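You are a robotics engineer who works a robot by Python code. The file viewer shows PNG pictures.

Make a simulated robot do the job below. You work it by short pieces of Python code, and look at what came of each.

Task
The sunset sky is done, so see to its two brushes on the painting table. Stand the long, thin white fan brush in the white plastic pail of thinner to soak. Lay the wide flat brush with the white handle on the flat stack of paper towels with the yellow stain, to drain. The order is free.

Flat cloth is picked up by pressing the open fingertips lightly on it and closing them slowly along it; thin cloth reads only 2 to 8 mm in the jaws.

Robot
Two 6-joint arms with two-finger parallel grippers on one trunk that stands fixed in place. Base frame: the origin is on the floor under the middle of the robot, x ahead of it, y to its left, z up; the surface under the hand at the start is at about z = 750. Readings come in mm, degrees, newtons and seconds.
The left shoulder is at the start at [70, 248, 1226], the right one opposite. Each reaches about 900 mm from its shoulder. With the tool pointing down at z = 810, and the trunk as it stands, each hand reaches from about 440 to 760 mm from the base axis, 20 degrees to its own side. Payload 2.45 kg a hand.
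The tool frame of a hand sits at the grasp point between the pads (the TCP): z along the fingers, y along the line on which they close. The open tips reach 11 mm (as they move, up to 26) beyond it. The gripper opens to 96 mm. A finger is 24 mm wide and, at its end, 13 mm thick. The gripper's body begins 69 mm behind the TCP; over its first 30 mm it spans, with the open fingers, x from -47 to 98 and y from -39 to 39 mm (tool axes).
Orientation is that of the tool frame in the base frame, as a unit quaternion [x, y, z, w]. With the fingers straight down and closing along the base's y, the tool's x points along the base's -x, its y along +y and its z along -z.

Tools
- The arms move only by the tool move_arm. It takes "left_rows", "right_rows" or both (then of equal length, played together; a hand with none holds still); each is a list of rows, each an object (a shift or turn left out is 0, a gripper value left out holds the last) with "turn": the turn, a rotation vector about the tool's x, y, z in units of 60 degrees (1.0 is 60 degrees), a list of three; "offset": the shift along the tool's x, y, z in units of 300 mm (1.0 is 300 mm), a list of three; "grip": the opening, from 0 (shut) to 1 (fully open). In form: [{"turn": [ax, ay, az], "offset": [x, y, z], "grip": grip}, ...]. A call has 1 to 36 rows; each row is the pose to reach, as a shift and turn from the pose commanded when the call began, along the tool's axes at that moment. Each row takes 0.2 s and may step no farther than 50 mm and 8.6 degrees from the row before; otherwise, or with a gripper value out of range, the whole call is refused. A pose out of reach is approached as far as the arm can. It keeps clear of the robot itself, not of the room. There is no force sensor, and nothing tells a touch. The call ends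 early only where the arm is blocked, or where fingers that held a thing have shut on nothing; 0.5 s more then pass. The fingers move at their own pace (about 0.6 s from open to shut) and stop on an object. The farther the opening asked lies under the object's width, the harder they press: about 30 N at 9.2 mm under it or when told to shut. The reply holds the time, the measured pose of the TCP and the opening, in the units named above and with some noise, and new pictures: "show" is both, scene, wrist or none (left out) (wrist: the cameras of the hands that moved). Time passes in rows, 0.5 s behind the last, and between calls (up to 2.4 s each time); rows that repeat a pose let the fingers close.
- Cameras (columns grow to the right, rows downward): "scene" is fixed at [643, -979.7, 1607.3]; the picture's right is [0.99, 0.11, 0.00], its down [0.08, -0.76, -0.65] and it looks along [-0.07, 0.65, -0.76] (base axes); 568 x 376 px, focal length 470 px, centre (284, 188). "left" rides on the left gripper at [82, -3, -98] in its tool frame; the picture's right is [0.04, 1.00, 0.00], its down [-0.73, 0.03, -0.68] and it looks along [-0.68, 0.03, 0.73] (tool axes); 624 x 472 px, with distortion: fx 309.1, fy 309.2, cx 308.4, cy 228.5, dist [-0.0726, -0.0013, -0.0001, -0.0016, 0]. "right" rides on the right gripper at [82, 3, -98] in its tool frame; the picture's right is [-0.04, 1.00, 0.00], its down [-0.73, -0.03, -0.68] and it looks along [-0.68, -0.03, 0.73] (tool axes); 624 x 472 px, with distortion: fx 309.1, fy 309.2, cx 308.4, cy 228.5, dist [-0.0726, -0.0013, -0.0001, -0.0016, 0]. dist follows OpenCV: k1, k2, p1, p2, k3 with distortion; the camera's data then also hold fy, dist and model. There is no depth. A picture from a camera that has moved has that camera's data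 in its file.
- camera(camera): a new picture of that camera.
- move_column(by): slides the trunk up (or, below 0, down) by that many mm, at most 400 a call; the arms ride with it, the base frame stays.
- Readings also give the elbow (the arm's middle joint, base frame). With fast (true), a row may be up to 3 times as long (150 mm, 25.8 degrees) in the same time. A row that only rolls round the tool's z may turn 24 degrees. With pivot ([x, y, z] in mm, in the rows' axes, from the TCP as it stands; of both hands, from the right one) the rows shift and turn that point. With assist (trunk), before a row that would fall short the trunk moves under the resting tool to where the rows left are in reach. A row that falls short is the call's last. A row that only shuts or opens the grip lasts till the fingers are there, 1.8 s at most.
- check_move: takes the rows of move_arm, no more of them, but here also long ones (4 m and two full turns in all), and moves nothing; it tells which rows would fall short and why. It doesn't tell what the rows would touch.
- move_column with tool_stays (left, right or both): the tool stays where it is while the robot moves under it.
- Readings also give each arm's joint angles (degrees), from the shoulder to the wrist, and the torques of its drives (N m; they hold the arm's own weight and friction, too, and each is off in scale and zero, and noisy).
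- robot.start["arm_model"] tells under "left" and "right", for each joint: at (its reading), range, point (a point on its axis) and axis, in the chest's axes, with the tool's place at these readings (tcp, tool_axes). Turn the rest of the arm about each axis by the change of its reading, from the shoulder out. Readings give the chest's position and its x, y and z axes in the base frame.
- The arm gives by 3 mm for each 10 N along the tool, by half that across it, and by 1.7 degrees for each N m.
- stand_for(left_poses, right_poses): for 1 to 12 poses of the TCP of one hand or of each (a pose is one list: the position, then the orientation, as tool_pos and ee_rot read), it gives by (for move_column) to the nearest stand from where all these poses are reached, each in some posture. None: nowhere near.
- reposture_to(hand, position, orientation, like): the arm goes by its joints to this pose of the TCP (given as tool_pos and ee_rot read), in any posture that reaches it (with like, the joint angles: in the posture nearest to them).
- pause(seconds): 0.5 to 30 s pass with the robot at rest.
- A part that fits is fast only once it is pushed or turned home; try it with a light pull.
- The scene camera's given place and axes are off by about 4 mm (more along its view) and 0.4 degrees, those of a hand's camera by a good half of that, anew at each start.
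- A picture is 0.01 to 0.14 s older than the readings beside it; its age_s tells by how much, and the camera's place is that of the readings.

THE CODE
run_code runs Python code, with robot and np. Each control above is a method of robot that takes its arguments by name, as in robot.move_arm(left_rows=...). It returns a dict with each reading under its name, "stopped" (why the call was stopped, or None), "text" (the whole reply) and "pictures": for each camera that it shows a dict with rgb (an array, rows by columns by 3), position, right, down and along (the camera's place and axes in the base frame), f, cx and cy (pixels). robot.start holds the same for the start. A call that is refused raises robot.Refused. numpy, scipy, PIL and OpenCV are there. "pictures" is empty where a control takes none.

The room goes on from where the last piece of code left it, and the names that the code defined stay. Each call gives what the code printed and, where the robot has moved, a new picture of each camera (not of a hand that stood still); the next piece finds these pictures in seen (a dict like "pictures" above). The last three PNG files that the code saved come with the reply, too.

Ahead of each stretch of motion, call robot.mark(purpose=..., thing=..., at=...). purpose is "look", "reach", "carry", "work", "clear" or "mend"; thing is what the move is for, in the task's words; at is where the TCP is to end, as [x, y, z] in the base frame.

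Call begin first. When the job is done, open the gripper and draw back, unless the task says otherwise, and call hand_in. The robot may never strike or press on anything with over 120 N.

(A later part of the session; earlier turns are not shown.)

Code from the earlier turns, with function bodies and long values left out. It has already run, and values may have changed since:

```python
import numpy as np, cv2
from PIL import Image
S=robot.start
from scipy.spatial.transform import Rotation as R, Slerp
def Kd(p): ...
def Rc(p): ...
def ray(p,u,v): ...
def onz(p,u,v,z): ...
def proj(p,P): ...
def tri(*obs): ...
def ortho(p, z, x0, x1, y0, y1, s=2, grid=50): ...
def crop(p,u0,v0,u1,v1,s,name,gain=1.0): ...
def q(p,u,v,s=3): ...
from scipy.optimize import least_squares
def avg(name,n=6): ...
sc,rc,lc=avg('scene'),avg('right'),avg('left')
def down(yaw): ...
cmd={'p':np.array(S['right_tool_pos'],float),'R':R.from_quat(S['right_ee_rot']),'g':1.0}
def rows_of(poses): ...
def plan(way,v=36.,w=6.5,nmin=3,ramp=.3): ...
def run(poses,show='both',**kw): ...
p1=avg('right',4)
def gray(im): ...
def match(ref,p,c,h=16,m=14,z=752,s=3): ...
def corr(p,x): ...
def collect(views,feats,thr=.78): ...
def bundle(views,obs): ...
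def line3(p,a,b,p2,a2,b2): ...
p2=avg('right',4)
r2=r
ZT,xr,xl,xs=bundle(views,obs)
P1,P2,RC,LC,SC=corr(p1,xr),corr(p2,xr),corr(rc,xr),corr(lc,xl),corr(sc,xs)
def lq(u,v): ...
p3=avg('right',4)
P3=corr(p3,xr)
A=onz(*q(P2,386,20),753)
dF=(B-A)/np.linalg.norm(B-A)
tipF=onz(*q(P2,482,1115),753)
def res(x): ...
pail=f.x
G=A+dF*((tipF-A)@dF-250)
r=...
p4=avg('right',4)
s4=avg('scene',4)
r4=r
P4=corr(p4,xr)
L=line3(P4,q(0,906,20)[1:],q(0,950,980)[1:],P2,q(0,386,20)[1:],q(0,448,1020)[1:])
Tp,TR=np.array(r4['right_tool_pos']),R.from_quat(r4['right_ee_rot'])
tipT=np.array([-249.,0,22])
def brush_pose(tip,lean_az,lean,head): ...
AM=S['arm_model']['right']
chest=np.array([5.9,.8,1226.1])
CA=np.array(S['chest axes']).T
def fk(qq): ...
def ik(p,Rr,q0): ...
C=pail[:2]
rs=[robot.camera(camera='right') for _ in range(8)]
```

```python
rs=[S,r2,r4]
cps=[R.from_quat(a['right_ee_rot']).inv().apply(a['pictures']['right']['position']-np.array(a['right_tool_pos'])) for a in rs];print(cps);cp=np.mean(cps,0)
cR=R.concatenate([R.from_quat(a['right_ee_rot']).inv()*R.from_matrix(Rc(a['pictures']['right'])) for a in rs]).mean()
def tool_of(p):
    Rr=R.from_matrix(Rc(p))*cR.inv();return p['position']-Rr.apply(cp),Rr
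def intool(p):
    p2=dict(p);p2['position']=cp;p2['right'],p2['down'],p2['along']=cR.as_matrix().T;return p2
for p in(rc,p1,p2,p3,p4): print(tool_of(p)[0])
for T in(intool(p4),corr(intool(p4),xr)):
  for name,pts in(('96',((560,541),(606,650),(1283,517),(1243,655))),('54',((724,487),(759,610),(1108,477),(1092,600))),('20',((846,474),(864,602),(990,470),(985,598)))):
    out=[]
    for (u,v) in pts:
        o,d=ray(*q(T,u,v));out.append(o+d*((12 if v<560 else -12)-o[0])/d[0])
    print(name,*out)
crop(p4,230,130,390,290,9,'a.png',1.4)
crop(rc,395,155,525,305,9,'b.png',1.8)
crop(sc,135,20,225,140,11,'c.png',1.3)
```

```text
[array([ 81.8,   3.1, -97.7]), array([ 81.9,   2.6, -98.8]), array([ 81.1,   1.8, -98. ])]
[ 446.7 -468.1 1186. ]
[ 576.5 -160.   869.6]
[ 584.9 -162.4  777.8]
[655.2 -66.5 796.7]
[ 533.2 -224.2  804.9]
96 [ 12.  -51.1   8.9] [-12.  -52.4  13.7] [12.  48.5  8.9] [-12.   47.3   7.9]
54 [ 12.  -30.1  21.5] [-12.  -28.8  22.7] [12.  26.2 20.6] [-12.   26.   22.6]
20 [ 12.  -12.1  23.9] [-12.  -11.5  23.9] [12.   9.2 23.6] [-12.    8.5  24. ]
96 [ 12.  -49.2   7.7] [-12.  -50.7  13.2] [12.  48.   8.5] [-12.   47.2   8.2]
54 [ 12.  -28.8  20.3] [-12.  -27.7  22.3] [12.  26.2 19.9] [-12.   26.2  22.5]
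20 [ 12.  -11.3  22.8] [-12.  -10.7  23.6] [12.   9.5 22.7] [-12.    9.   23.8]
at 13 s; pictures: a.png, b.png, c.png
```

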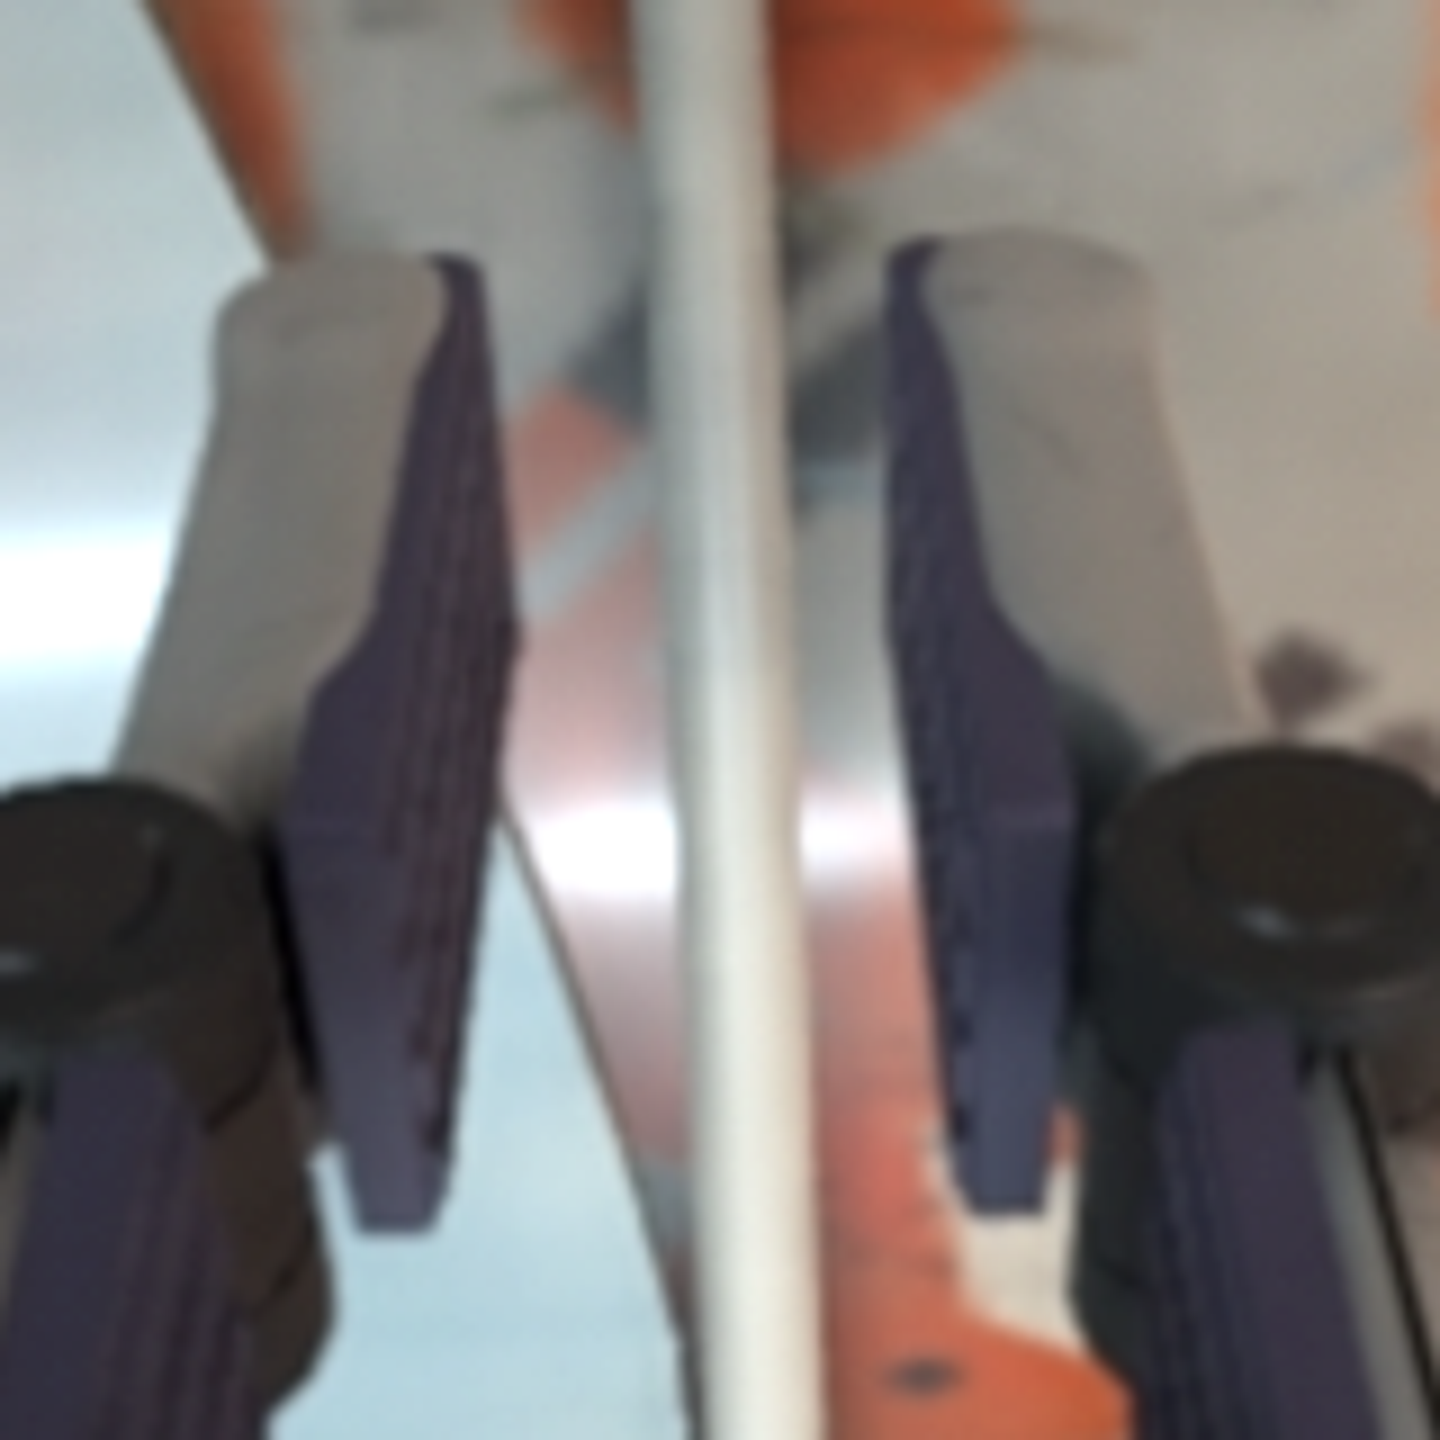

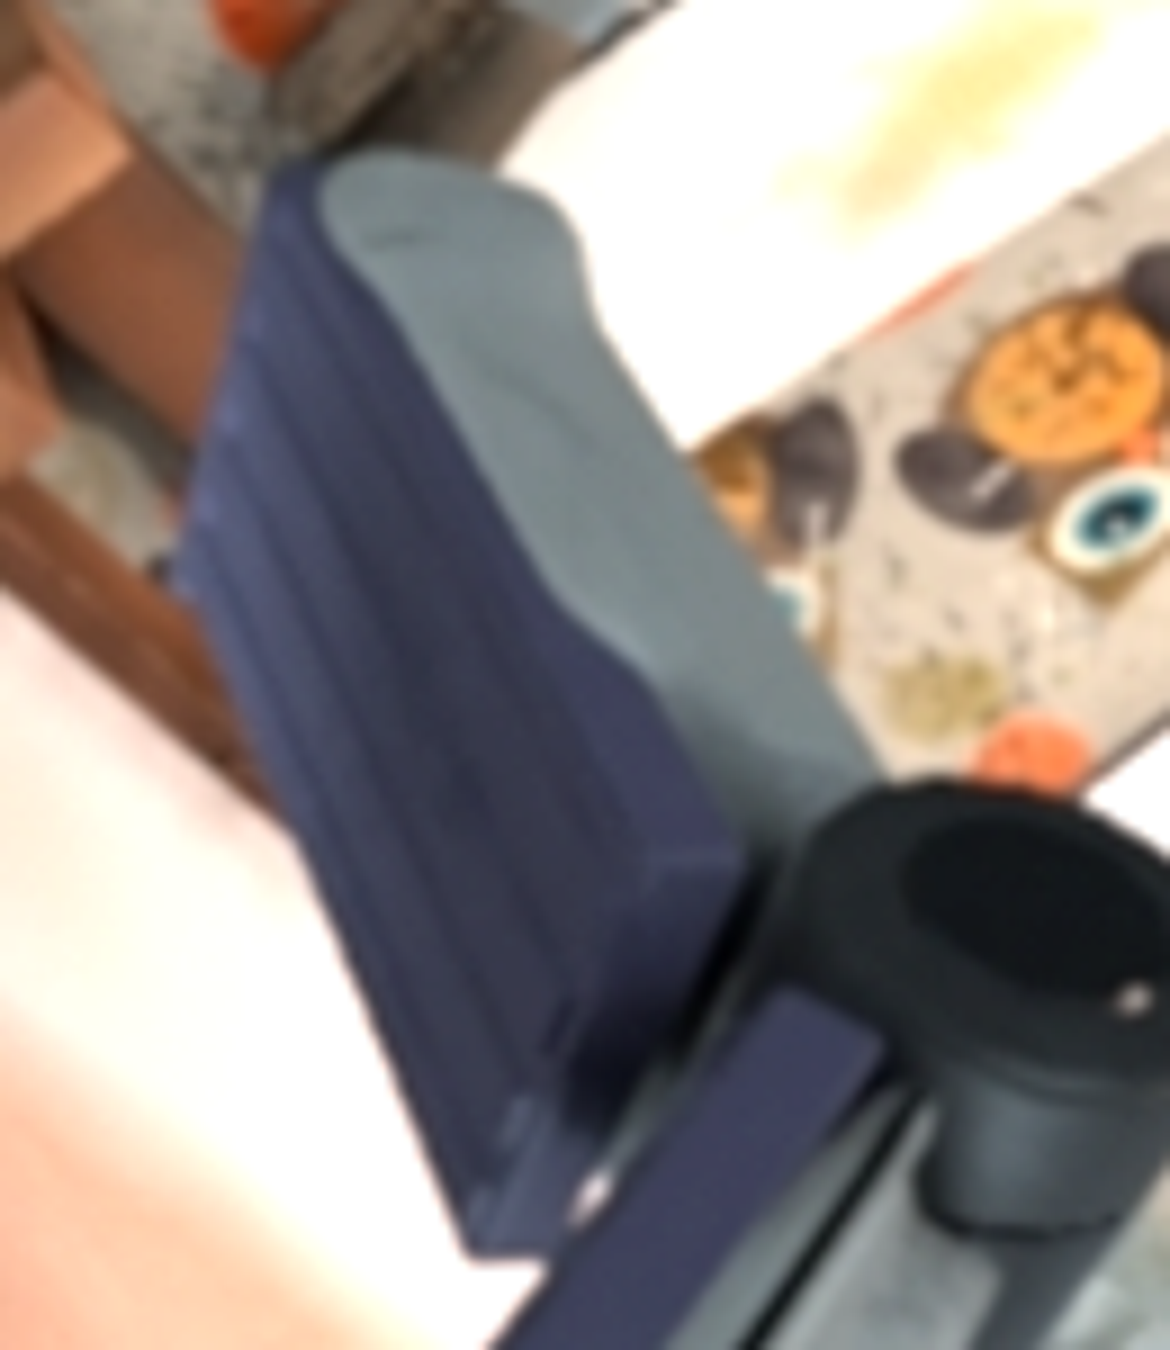

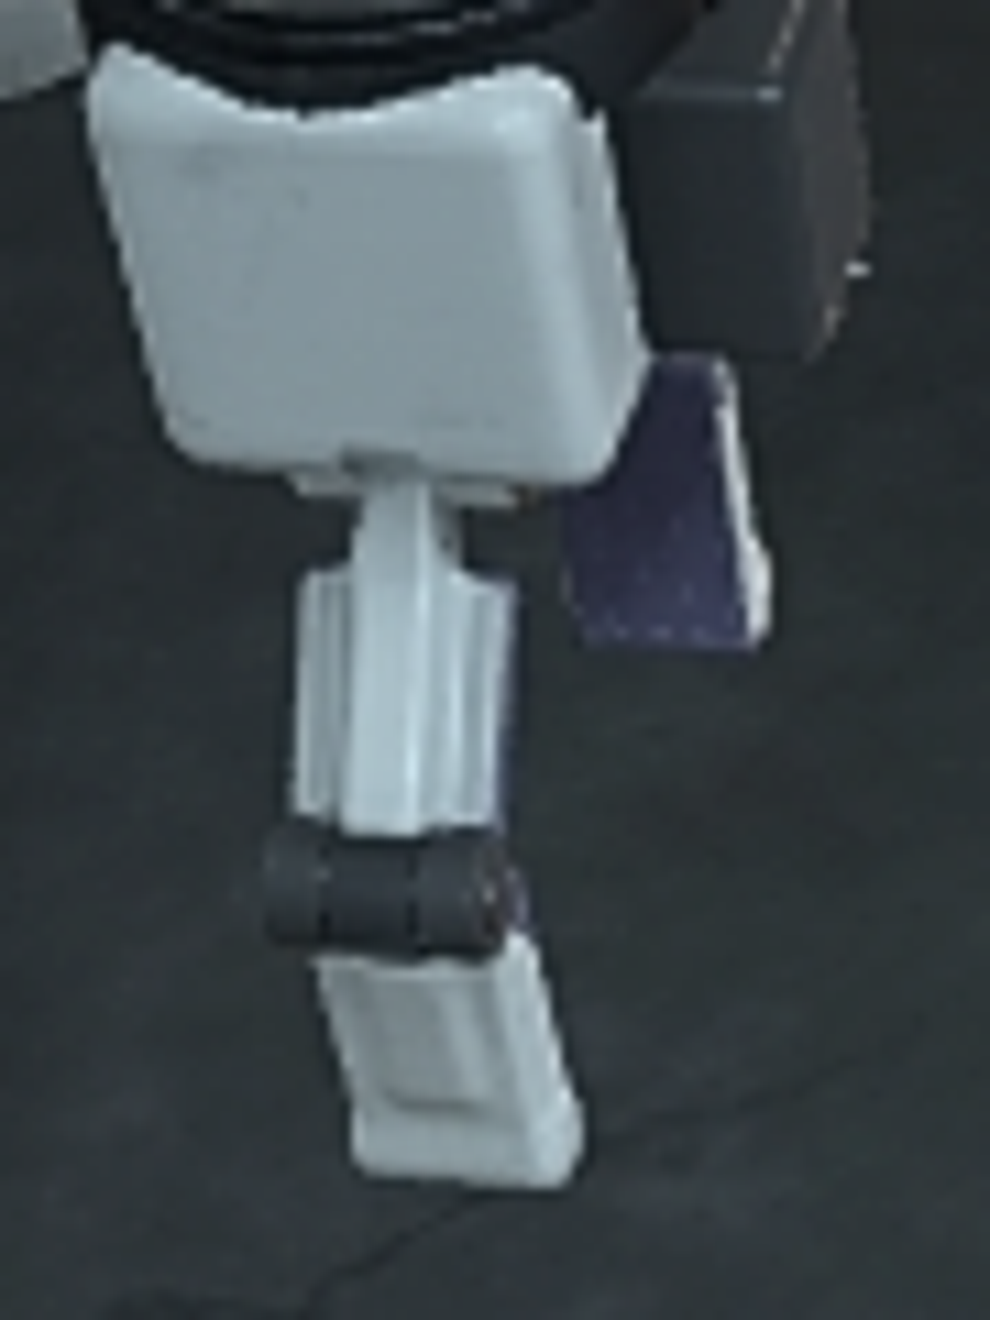

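```python
robot.mark(purpose='reach',thing='long, thin white fan brush',at=[533,-224,773])
r=run(plan([([534.3,-224.6,772.8],down(-48.0),.21)],v=14))
p5=avg('right',4);r5=r;print(tool_of(p5)[0])
crop(p5,190,60,430,290,6,'a.png',1.4)
```

```text
5 rows; pos [534.1, -223.8, 776.9] err [-0.2  0.8  4.1] rot err [-0.  -0.1 -0.2] grip 19.6
q [103.7, -3.5, 0.0, 93.1, 4.5, -10.2, 47.1] tau [16.62, -0.24, 0.96, -1.81, -0.16, 0.13, -0.06] chest [4.2, -0.8, 1226.5] elbow [441.4, -223.1, 1287.0]
[ 533.7 -223.1  775.3]
at 15 s; pictures: scene, right, a.png
```

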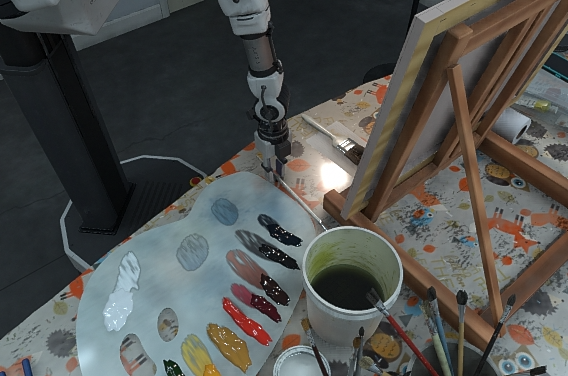

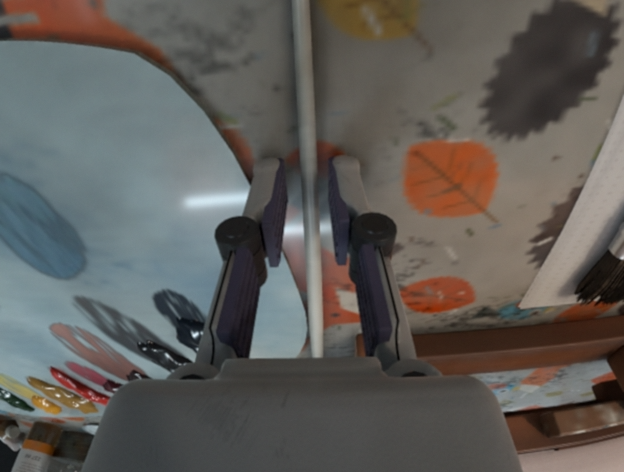

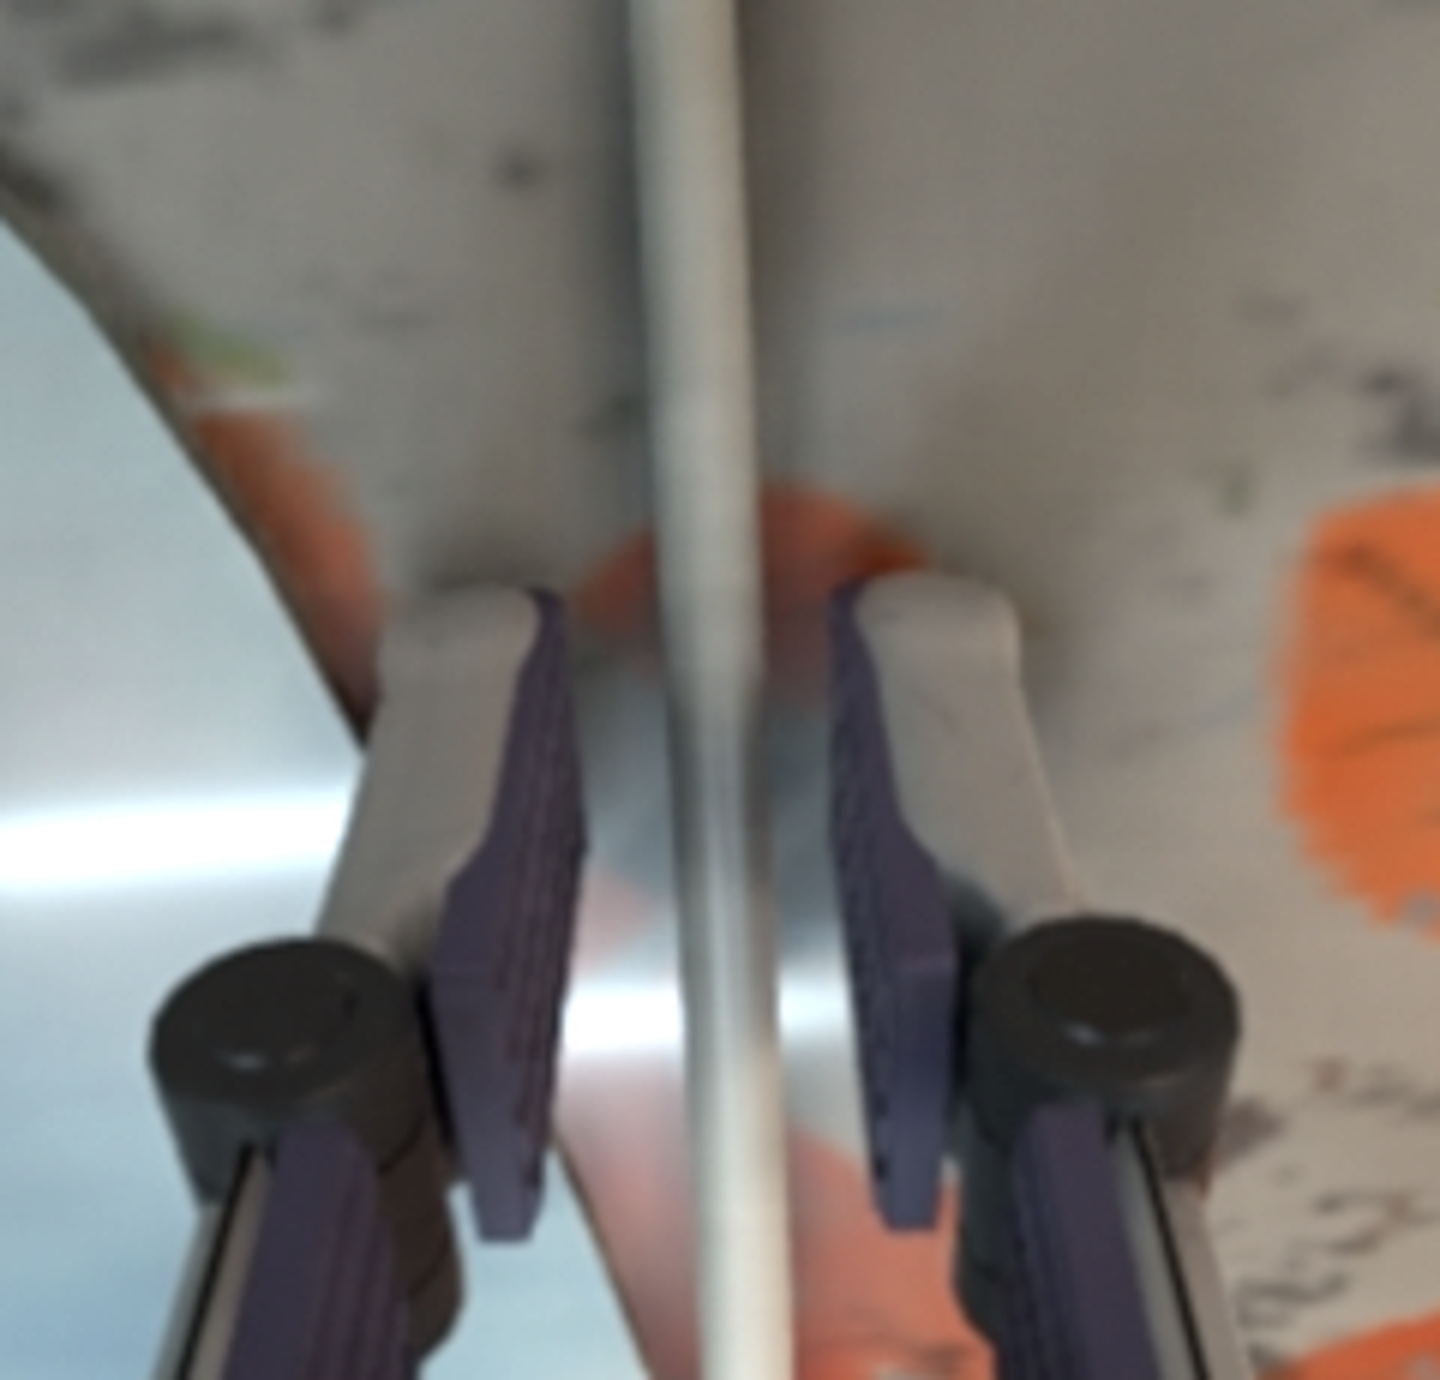

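```python
robot.mark(purpose='reach',thing='long, thin white fan brush',at=[534,-224,775])
pg=np.array([534.3,-224.6,775.2])
r=run([(pg,cmd['R'],.17),(pg,cmd['R'],0)])
p6=avg('right',4);print(tool_of(p6)[0])
if r['right_grip_width']>3:
    robot.mark(purpose='carry',thing='long, thin white fan brush',at=[645,-630,985])
    r=run(plan([([530,-226,812],down(-49),0)],v=18))
    p7=avg('right',4);s7=avg('scene',4)
    crop(p6,190,0,430,380,4,'a.png',1.4);crop(p7,190,0,430,380,4,'b.png',1.4);crop(s7,230,110,380,260,8,'c.png',1.2)
```

```text
2 rows; pos [534.1, -223.8, 776.7] err [-0.2  0.8  1.5] rot err [0.  0.  0.1] grip 7.6
q [103.7, -3.5, 0.0, 93.1, 4.3, -10.5, 47.3] tau [20.33, 0.66, 0.77, -2.73, 0.06, -0.04, 0.07] chest [5.2, -0.0, 1226.1] elbow [441.4, -223.1, 1287.0]
[ 533.4 -224.9  774.4]
5 rows; pos [527.6, -224.9, 813.2] err [-2.4  1.1  1.2] rot err [-0.2  0.1  0.3] grip 7.6
q [109.4, -3.6, 0.0, 98.4, 5.9, -10.8, 46.3] tau [19.71, 0.22, 1.05, -2.93, -0.06, -0.03, 0.09] chest [5.3, -0.0, 1226.1] elbow [434.1, -225.4, 1321.4]
at 17 s; pictures: scene, right, a.png, b.png, c.png
```

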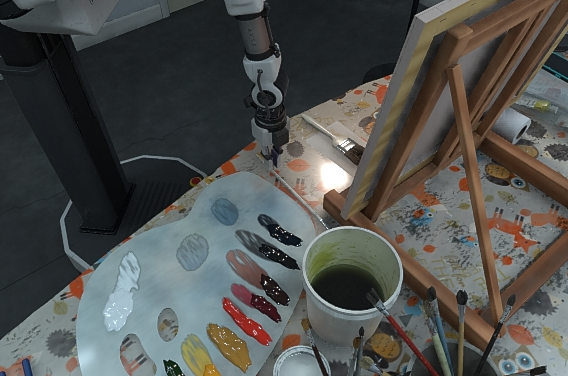

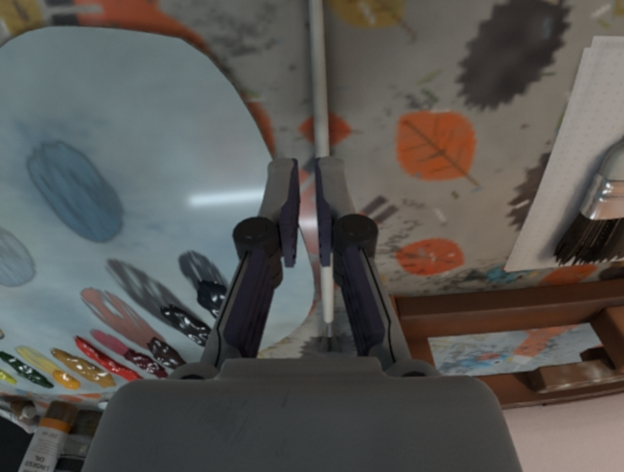

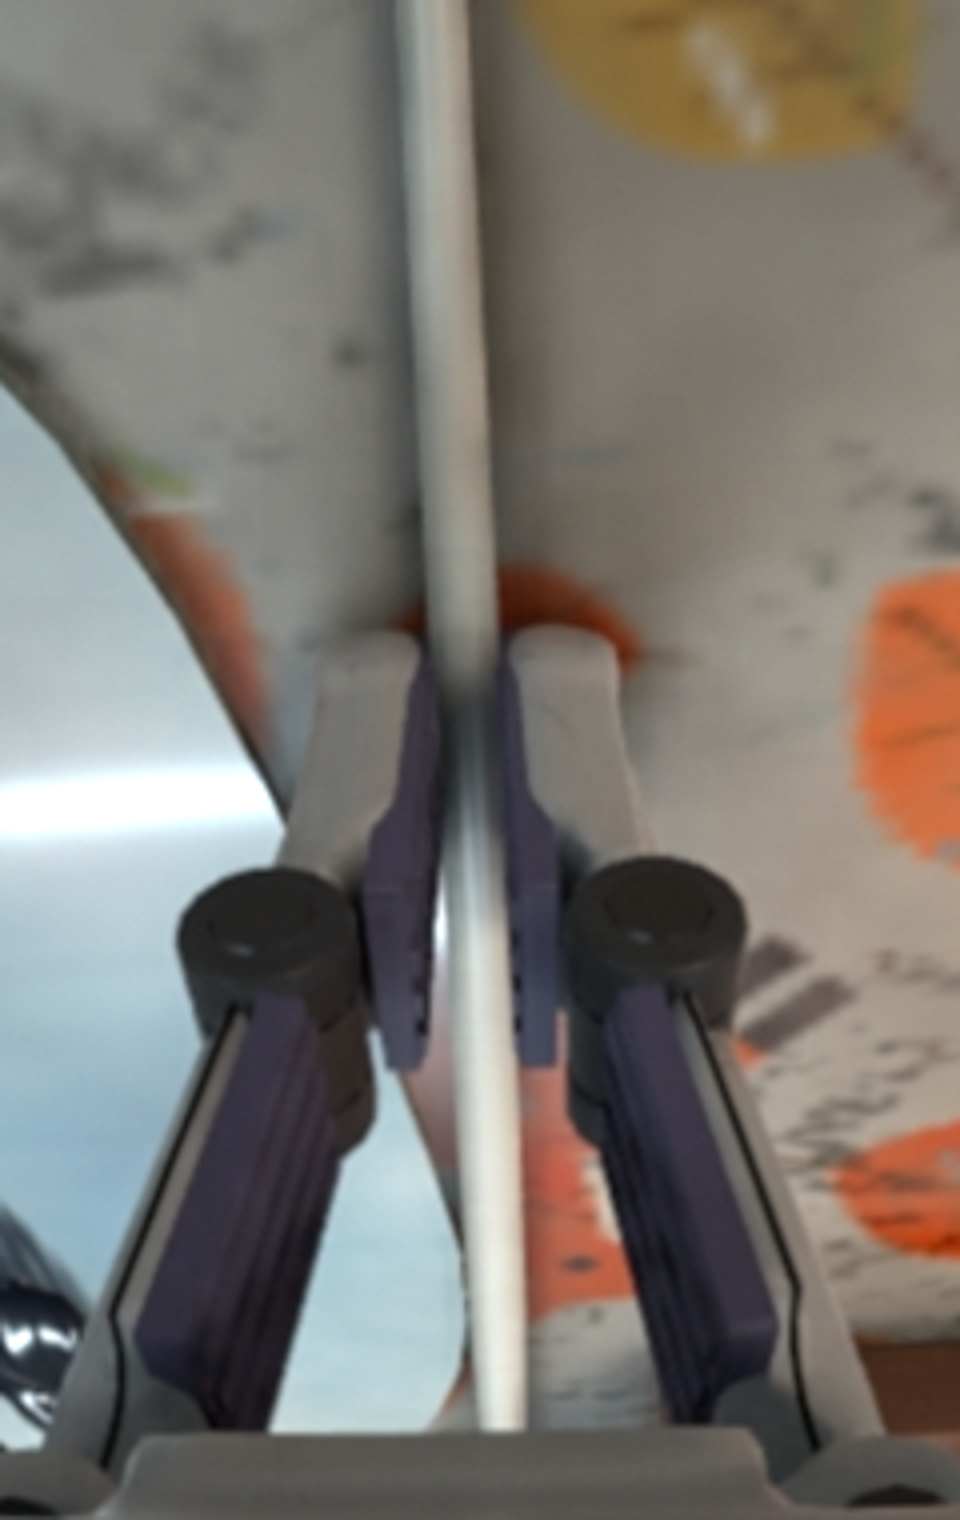

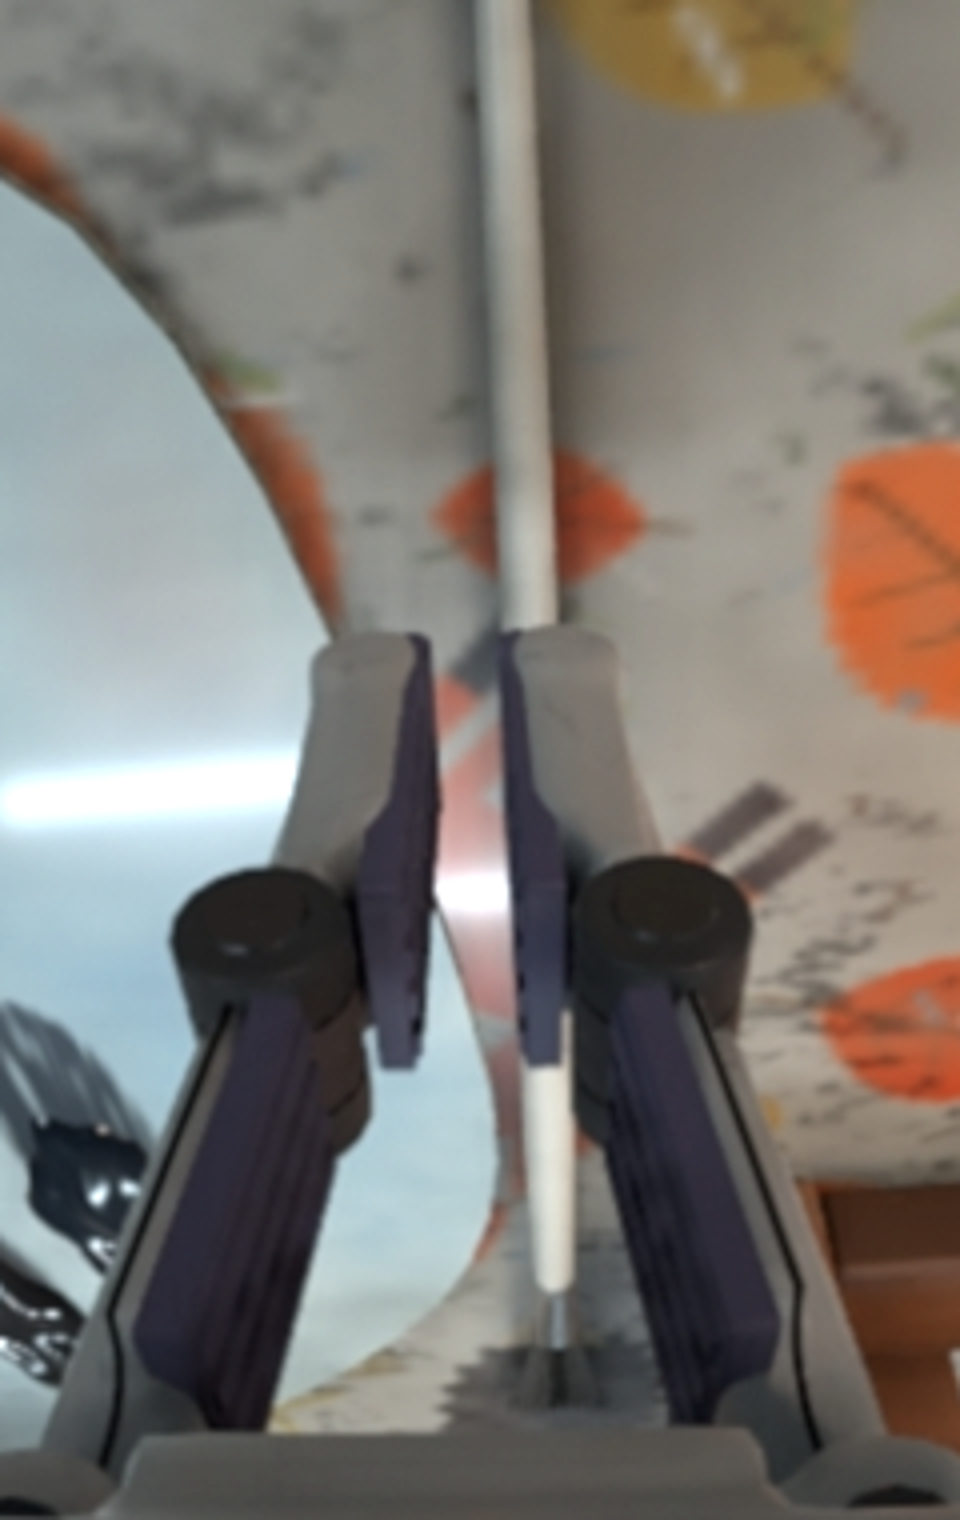

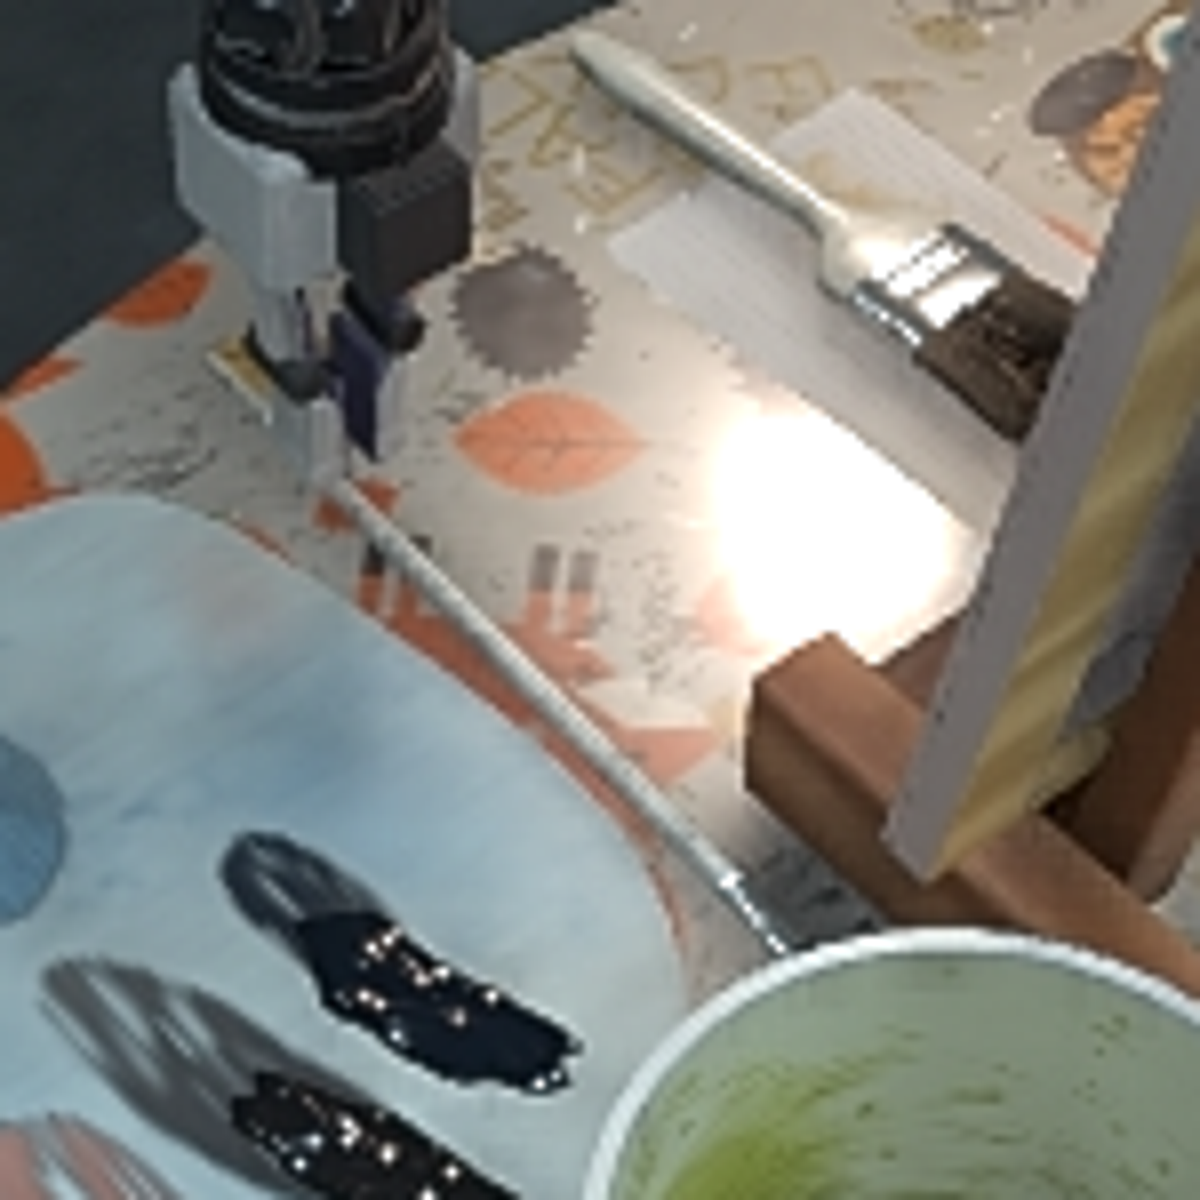

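```python
print(r['text'])
c=robot.camera(camera='right');print(c['text'],c['taken'])
p8=avg('right',4);print(tool_of(p7)[0],tool_of(p8)[0])
ims=[np.clip(p['rgb'][130:290,255:365].astype(float)*1.5,0,255).astype('uint8') for p in(p6,r['pictures']['right'],p8)]
Image.fromarray(np.hstack(ims)).resize((330*6,160*6),Image.BICUBIC).save('a.png')
```

```text
t: 17.0
left_tool_pos: [562.6, 248.5, 1184.3]
left_ee_rot: [0.001, 1.0, 0.0, -0.001]
left_grip_width: 96.1
left_joint angles: [150.7, 0.0, 0.0, 93.8, -0.1, -56.8, 0.0]
left_joint torques: [18.38, -1.07, 1.07, -5.95, 0.05, 0.03, 0.05]
left_elbow: [284.5, 248.2, 1537.3]
right_tool_pos: [527.6, -224.9, 813.2]
right_ee_rot: [0.412, 0.911, -0.002, 0.0]
right_grip_width: 7.6
right_joint angles: [109.4, -3.6, 0.0, 98.4, 5.9, -10.8, 46.3]
right_joint torques: [19.71, 0.22, 1.05, -2.93, -0.06, -0.03, 0.09]
right_elbow: [434.1, -225.4, 1321.4]
right joints allow a turn about the tool's z of: [120.0, -220.0]
trunk travel left (down, up): [-711.0, 129.0]
chest position: [5.3, -0.0, 1226.1]
chest axes: [[1.0, 0.0, -0.0042], [0.0, 1.0, -0.0001], [0.0042, 0.0001, 1.0]]
taken 
[ 527.3 -226.1  812.7] [ 527.3 -226.1  812.7]
at 17 s; pictures: a.png
```

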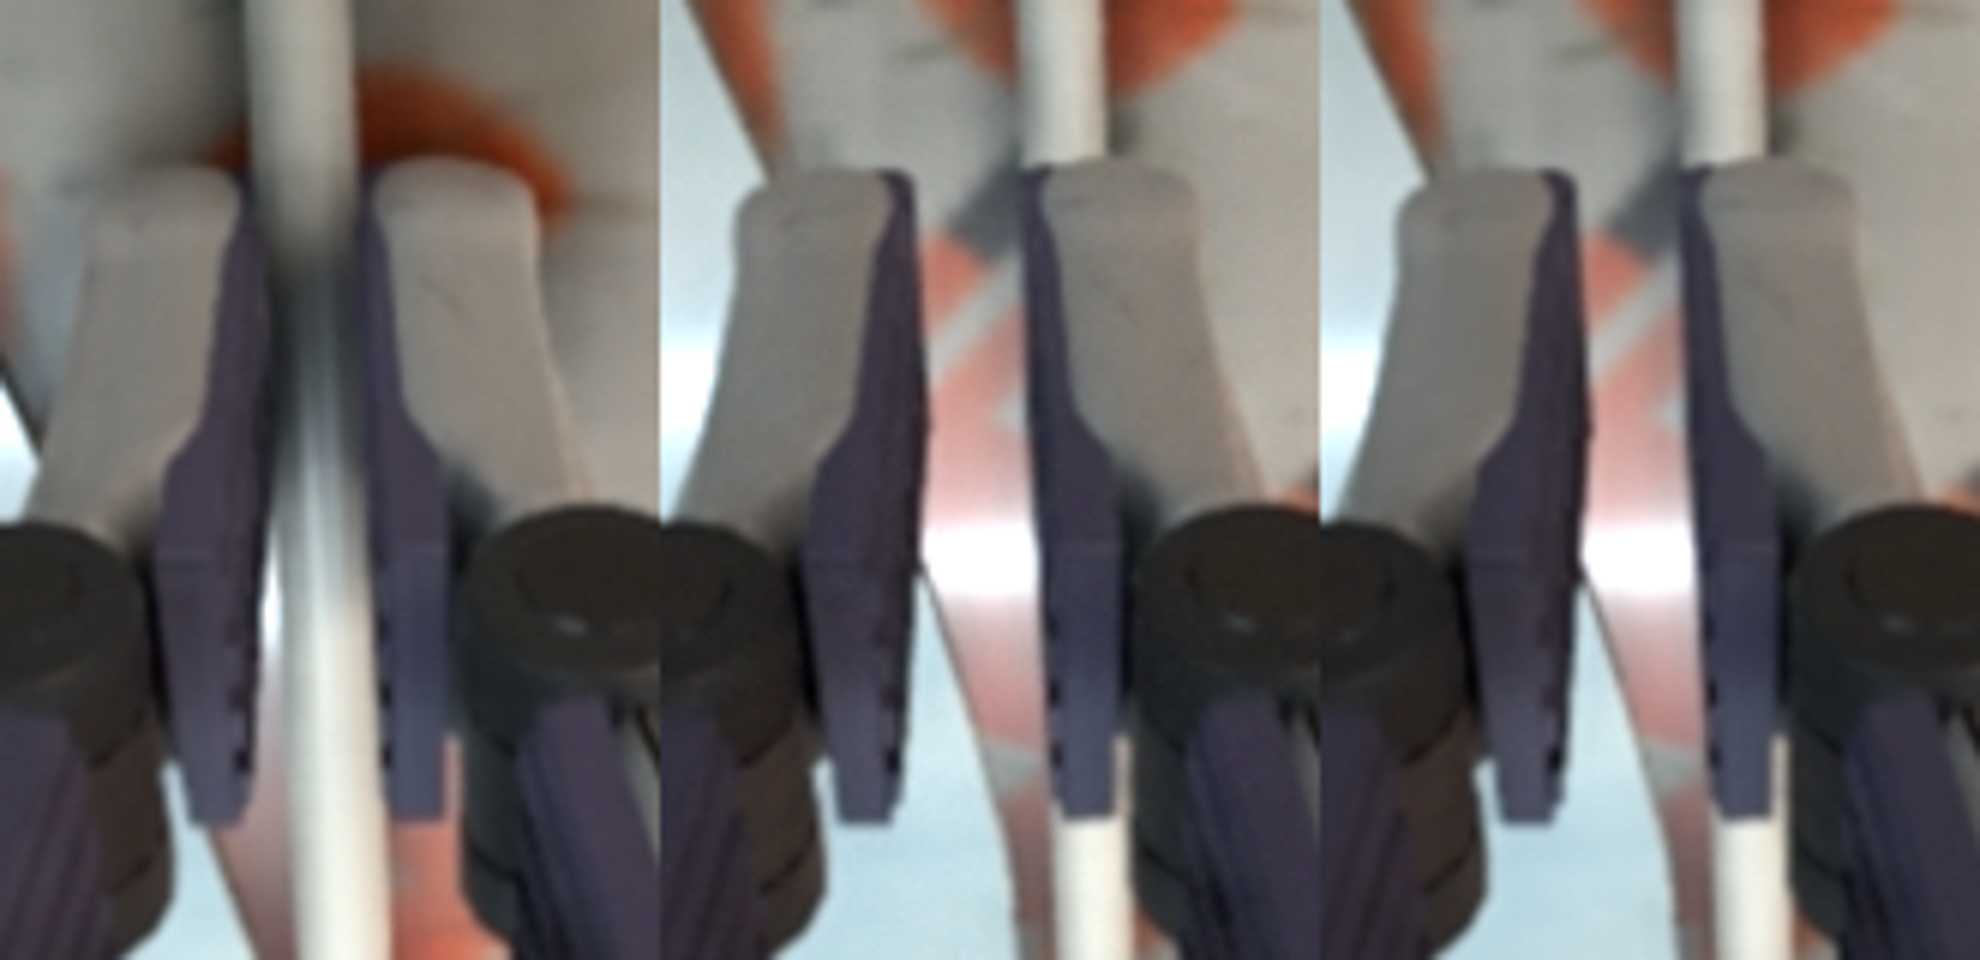

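```python
robot.mark(purpose='mend',thing='long, thin white fan brush',at=[540,-228,775])
rr=robot.pause(seconds=0.5);print(rr['t'],rr['right_grip_width'],rr['right_tool_pos'],rr['stopped'])
p9=avg('right',4);s9=avg('scene',4)
crop(p9,0,0,624,472,3,'a.png',1.3);crop(s9,230,110,380,260,8,'c.png',1.2)
```

```text
17.5 0.2 [527.8, -224.9, 813.0] None
at 18 s; pictures: scene, right, a.png, c.png
```

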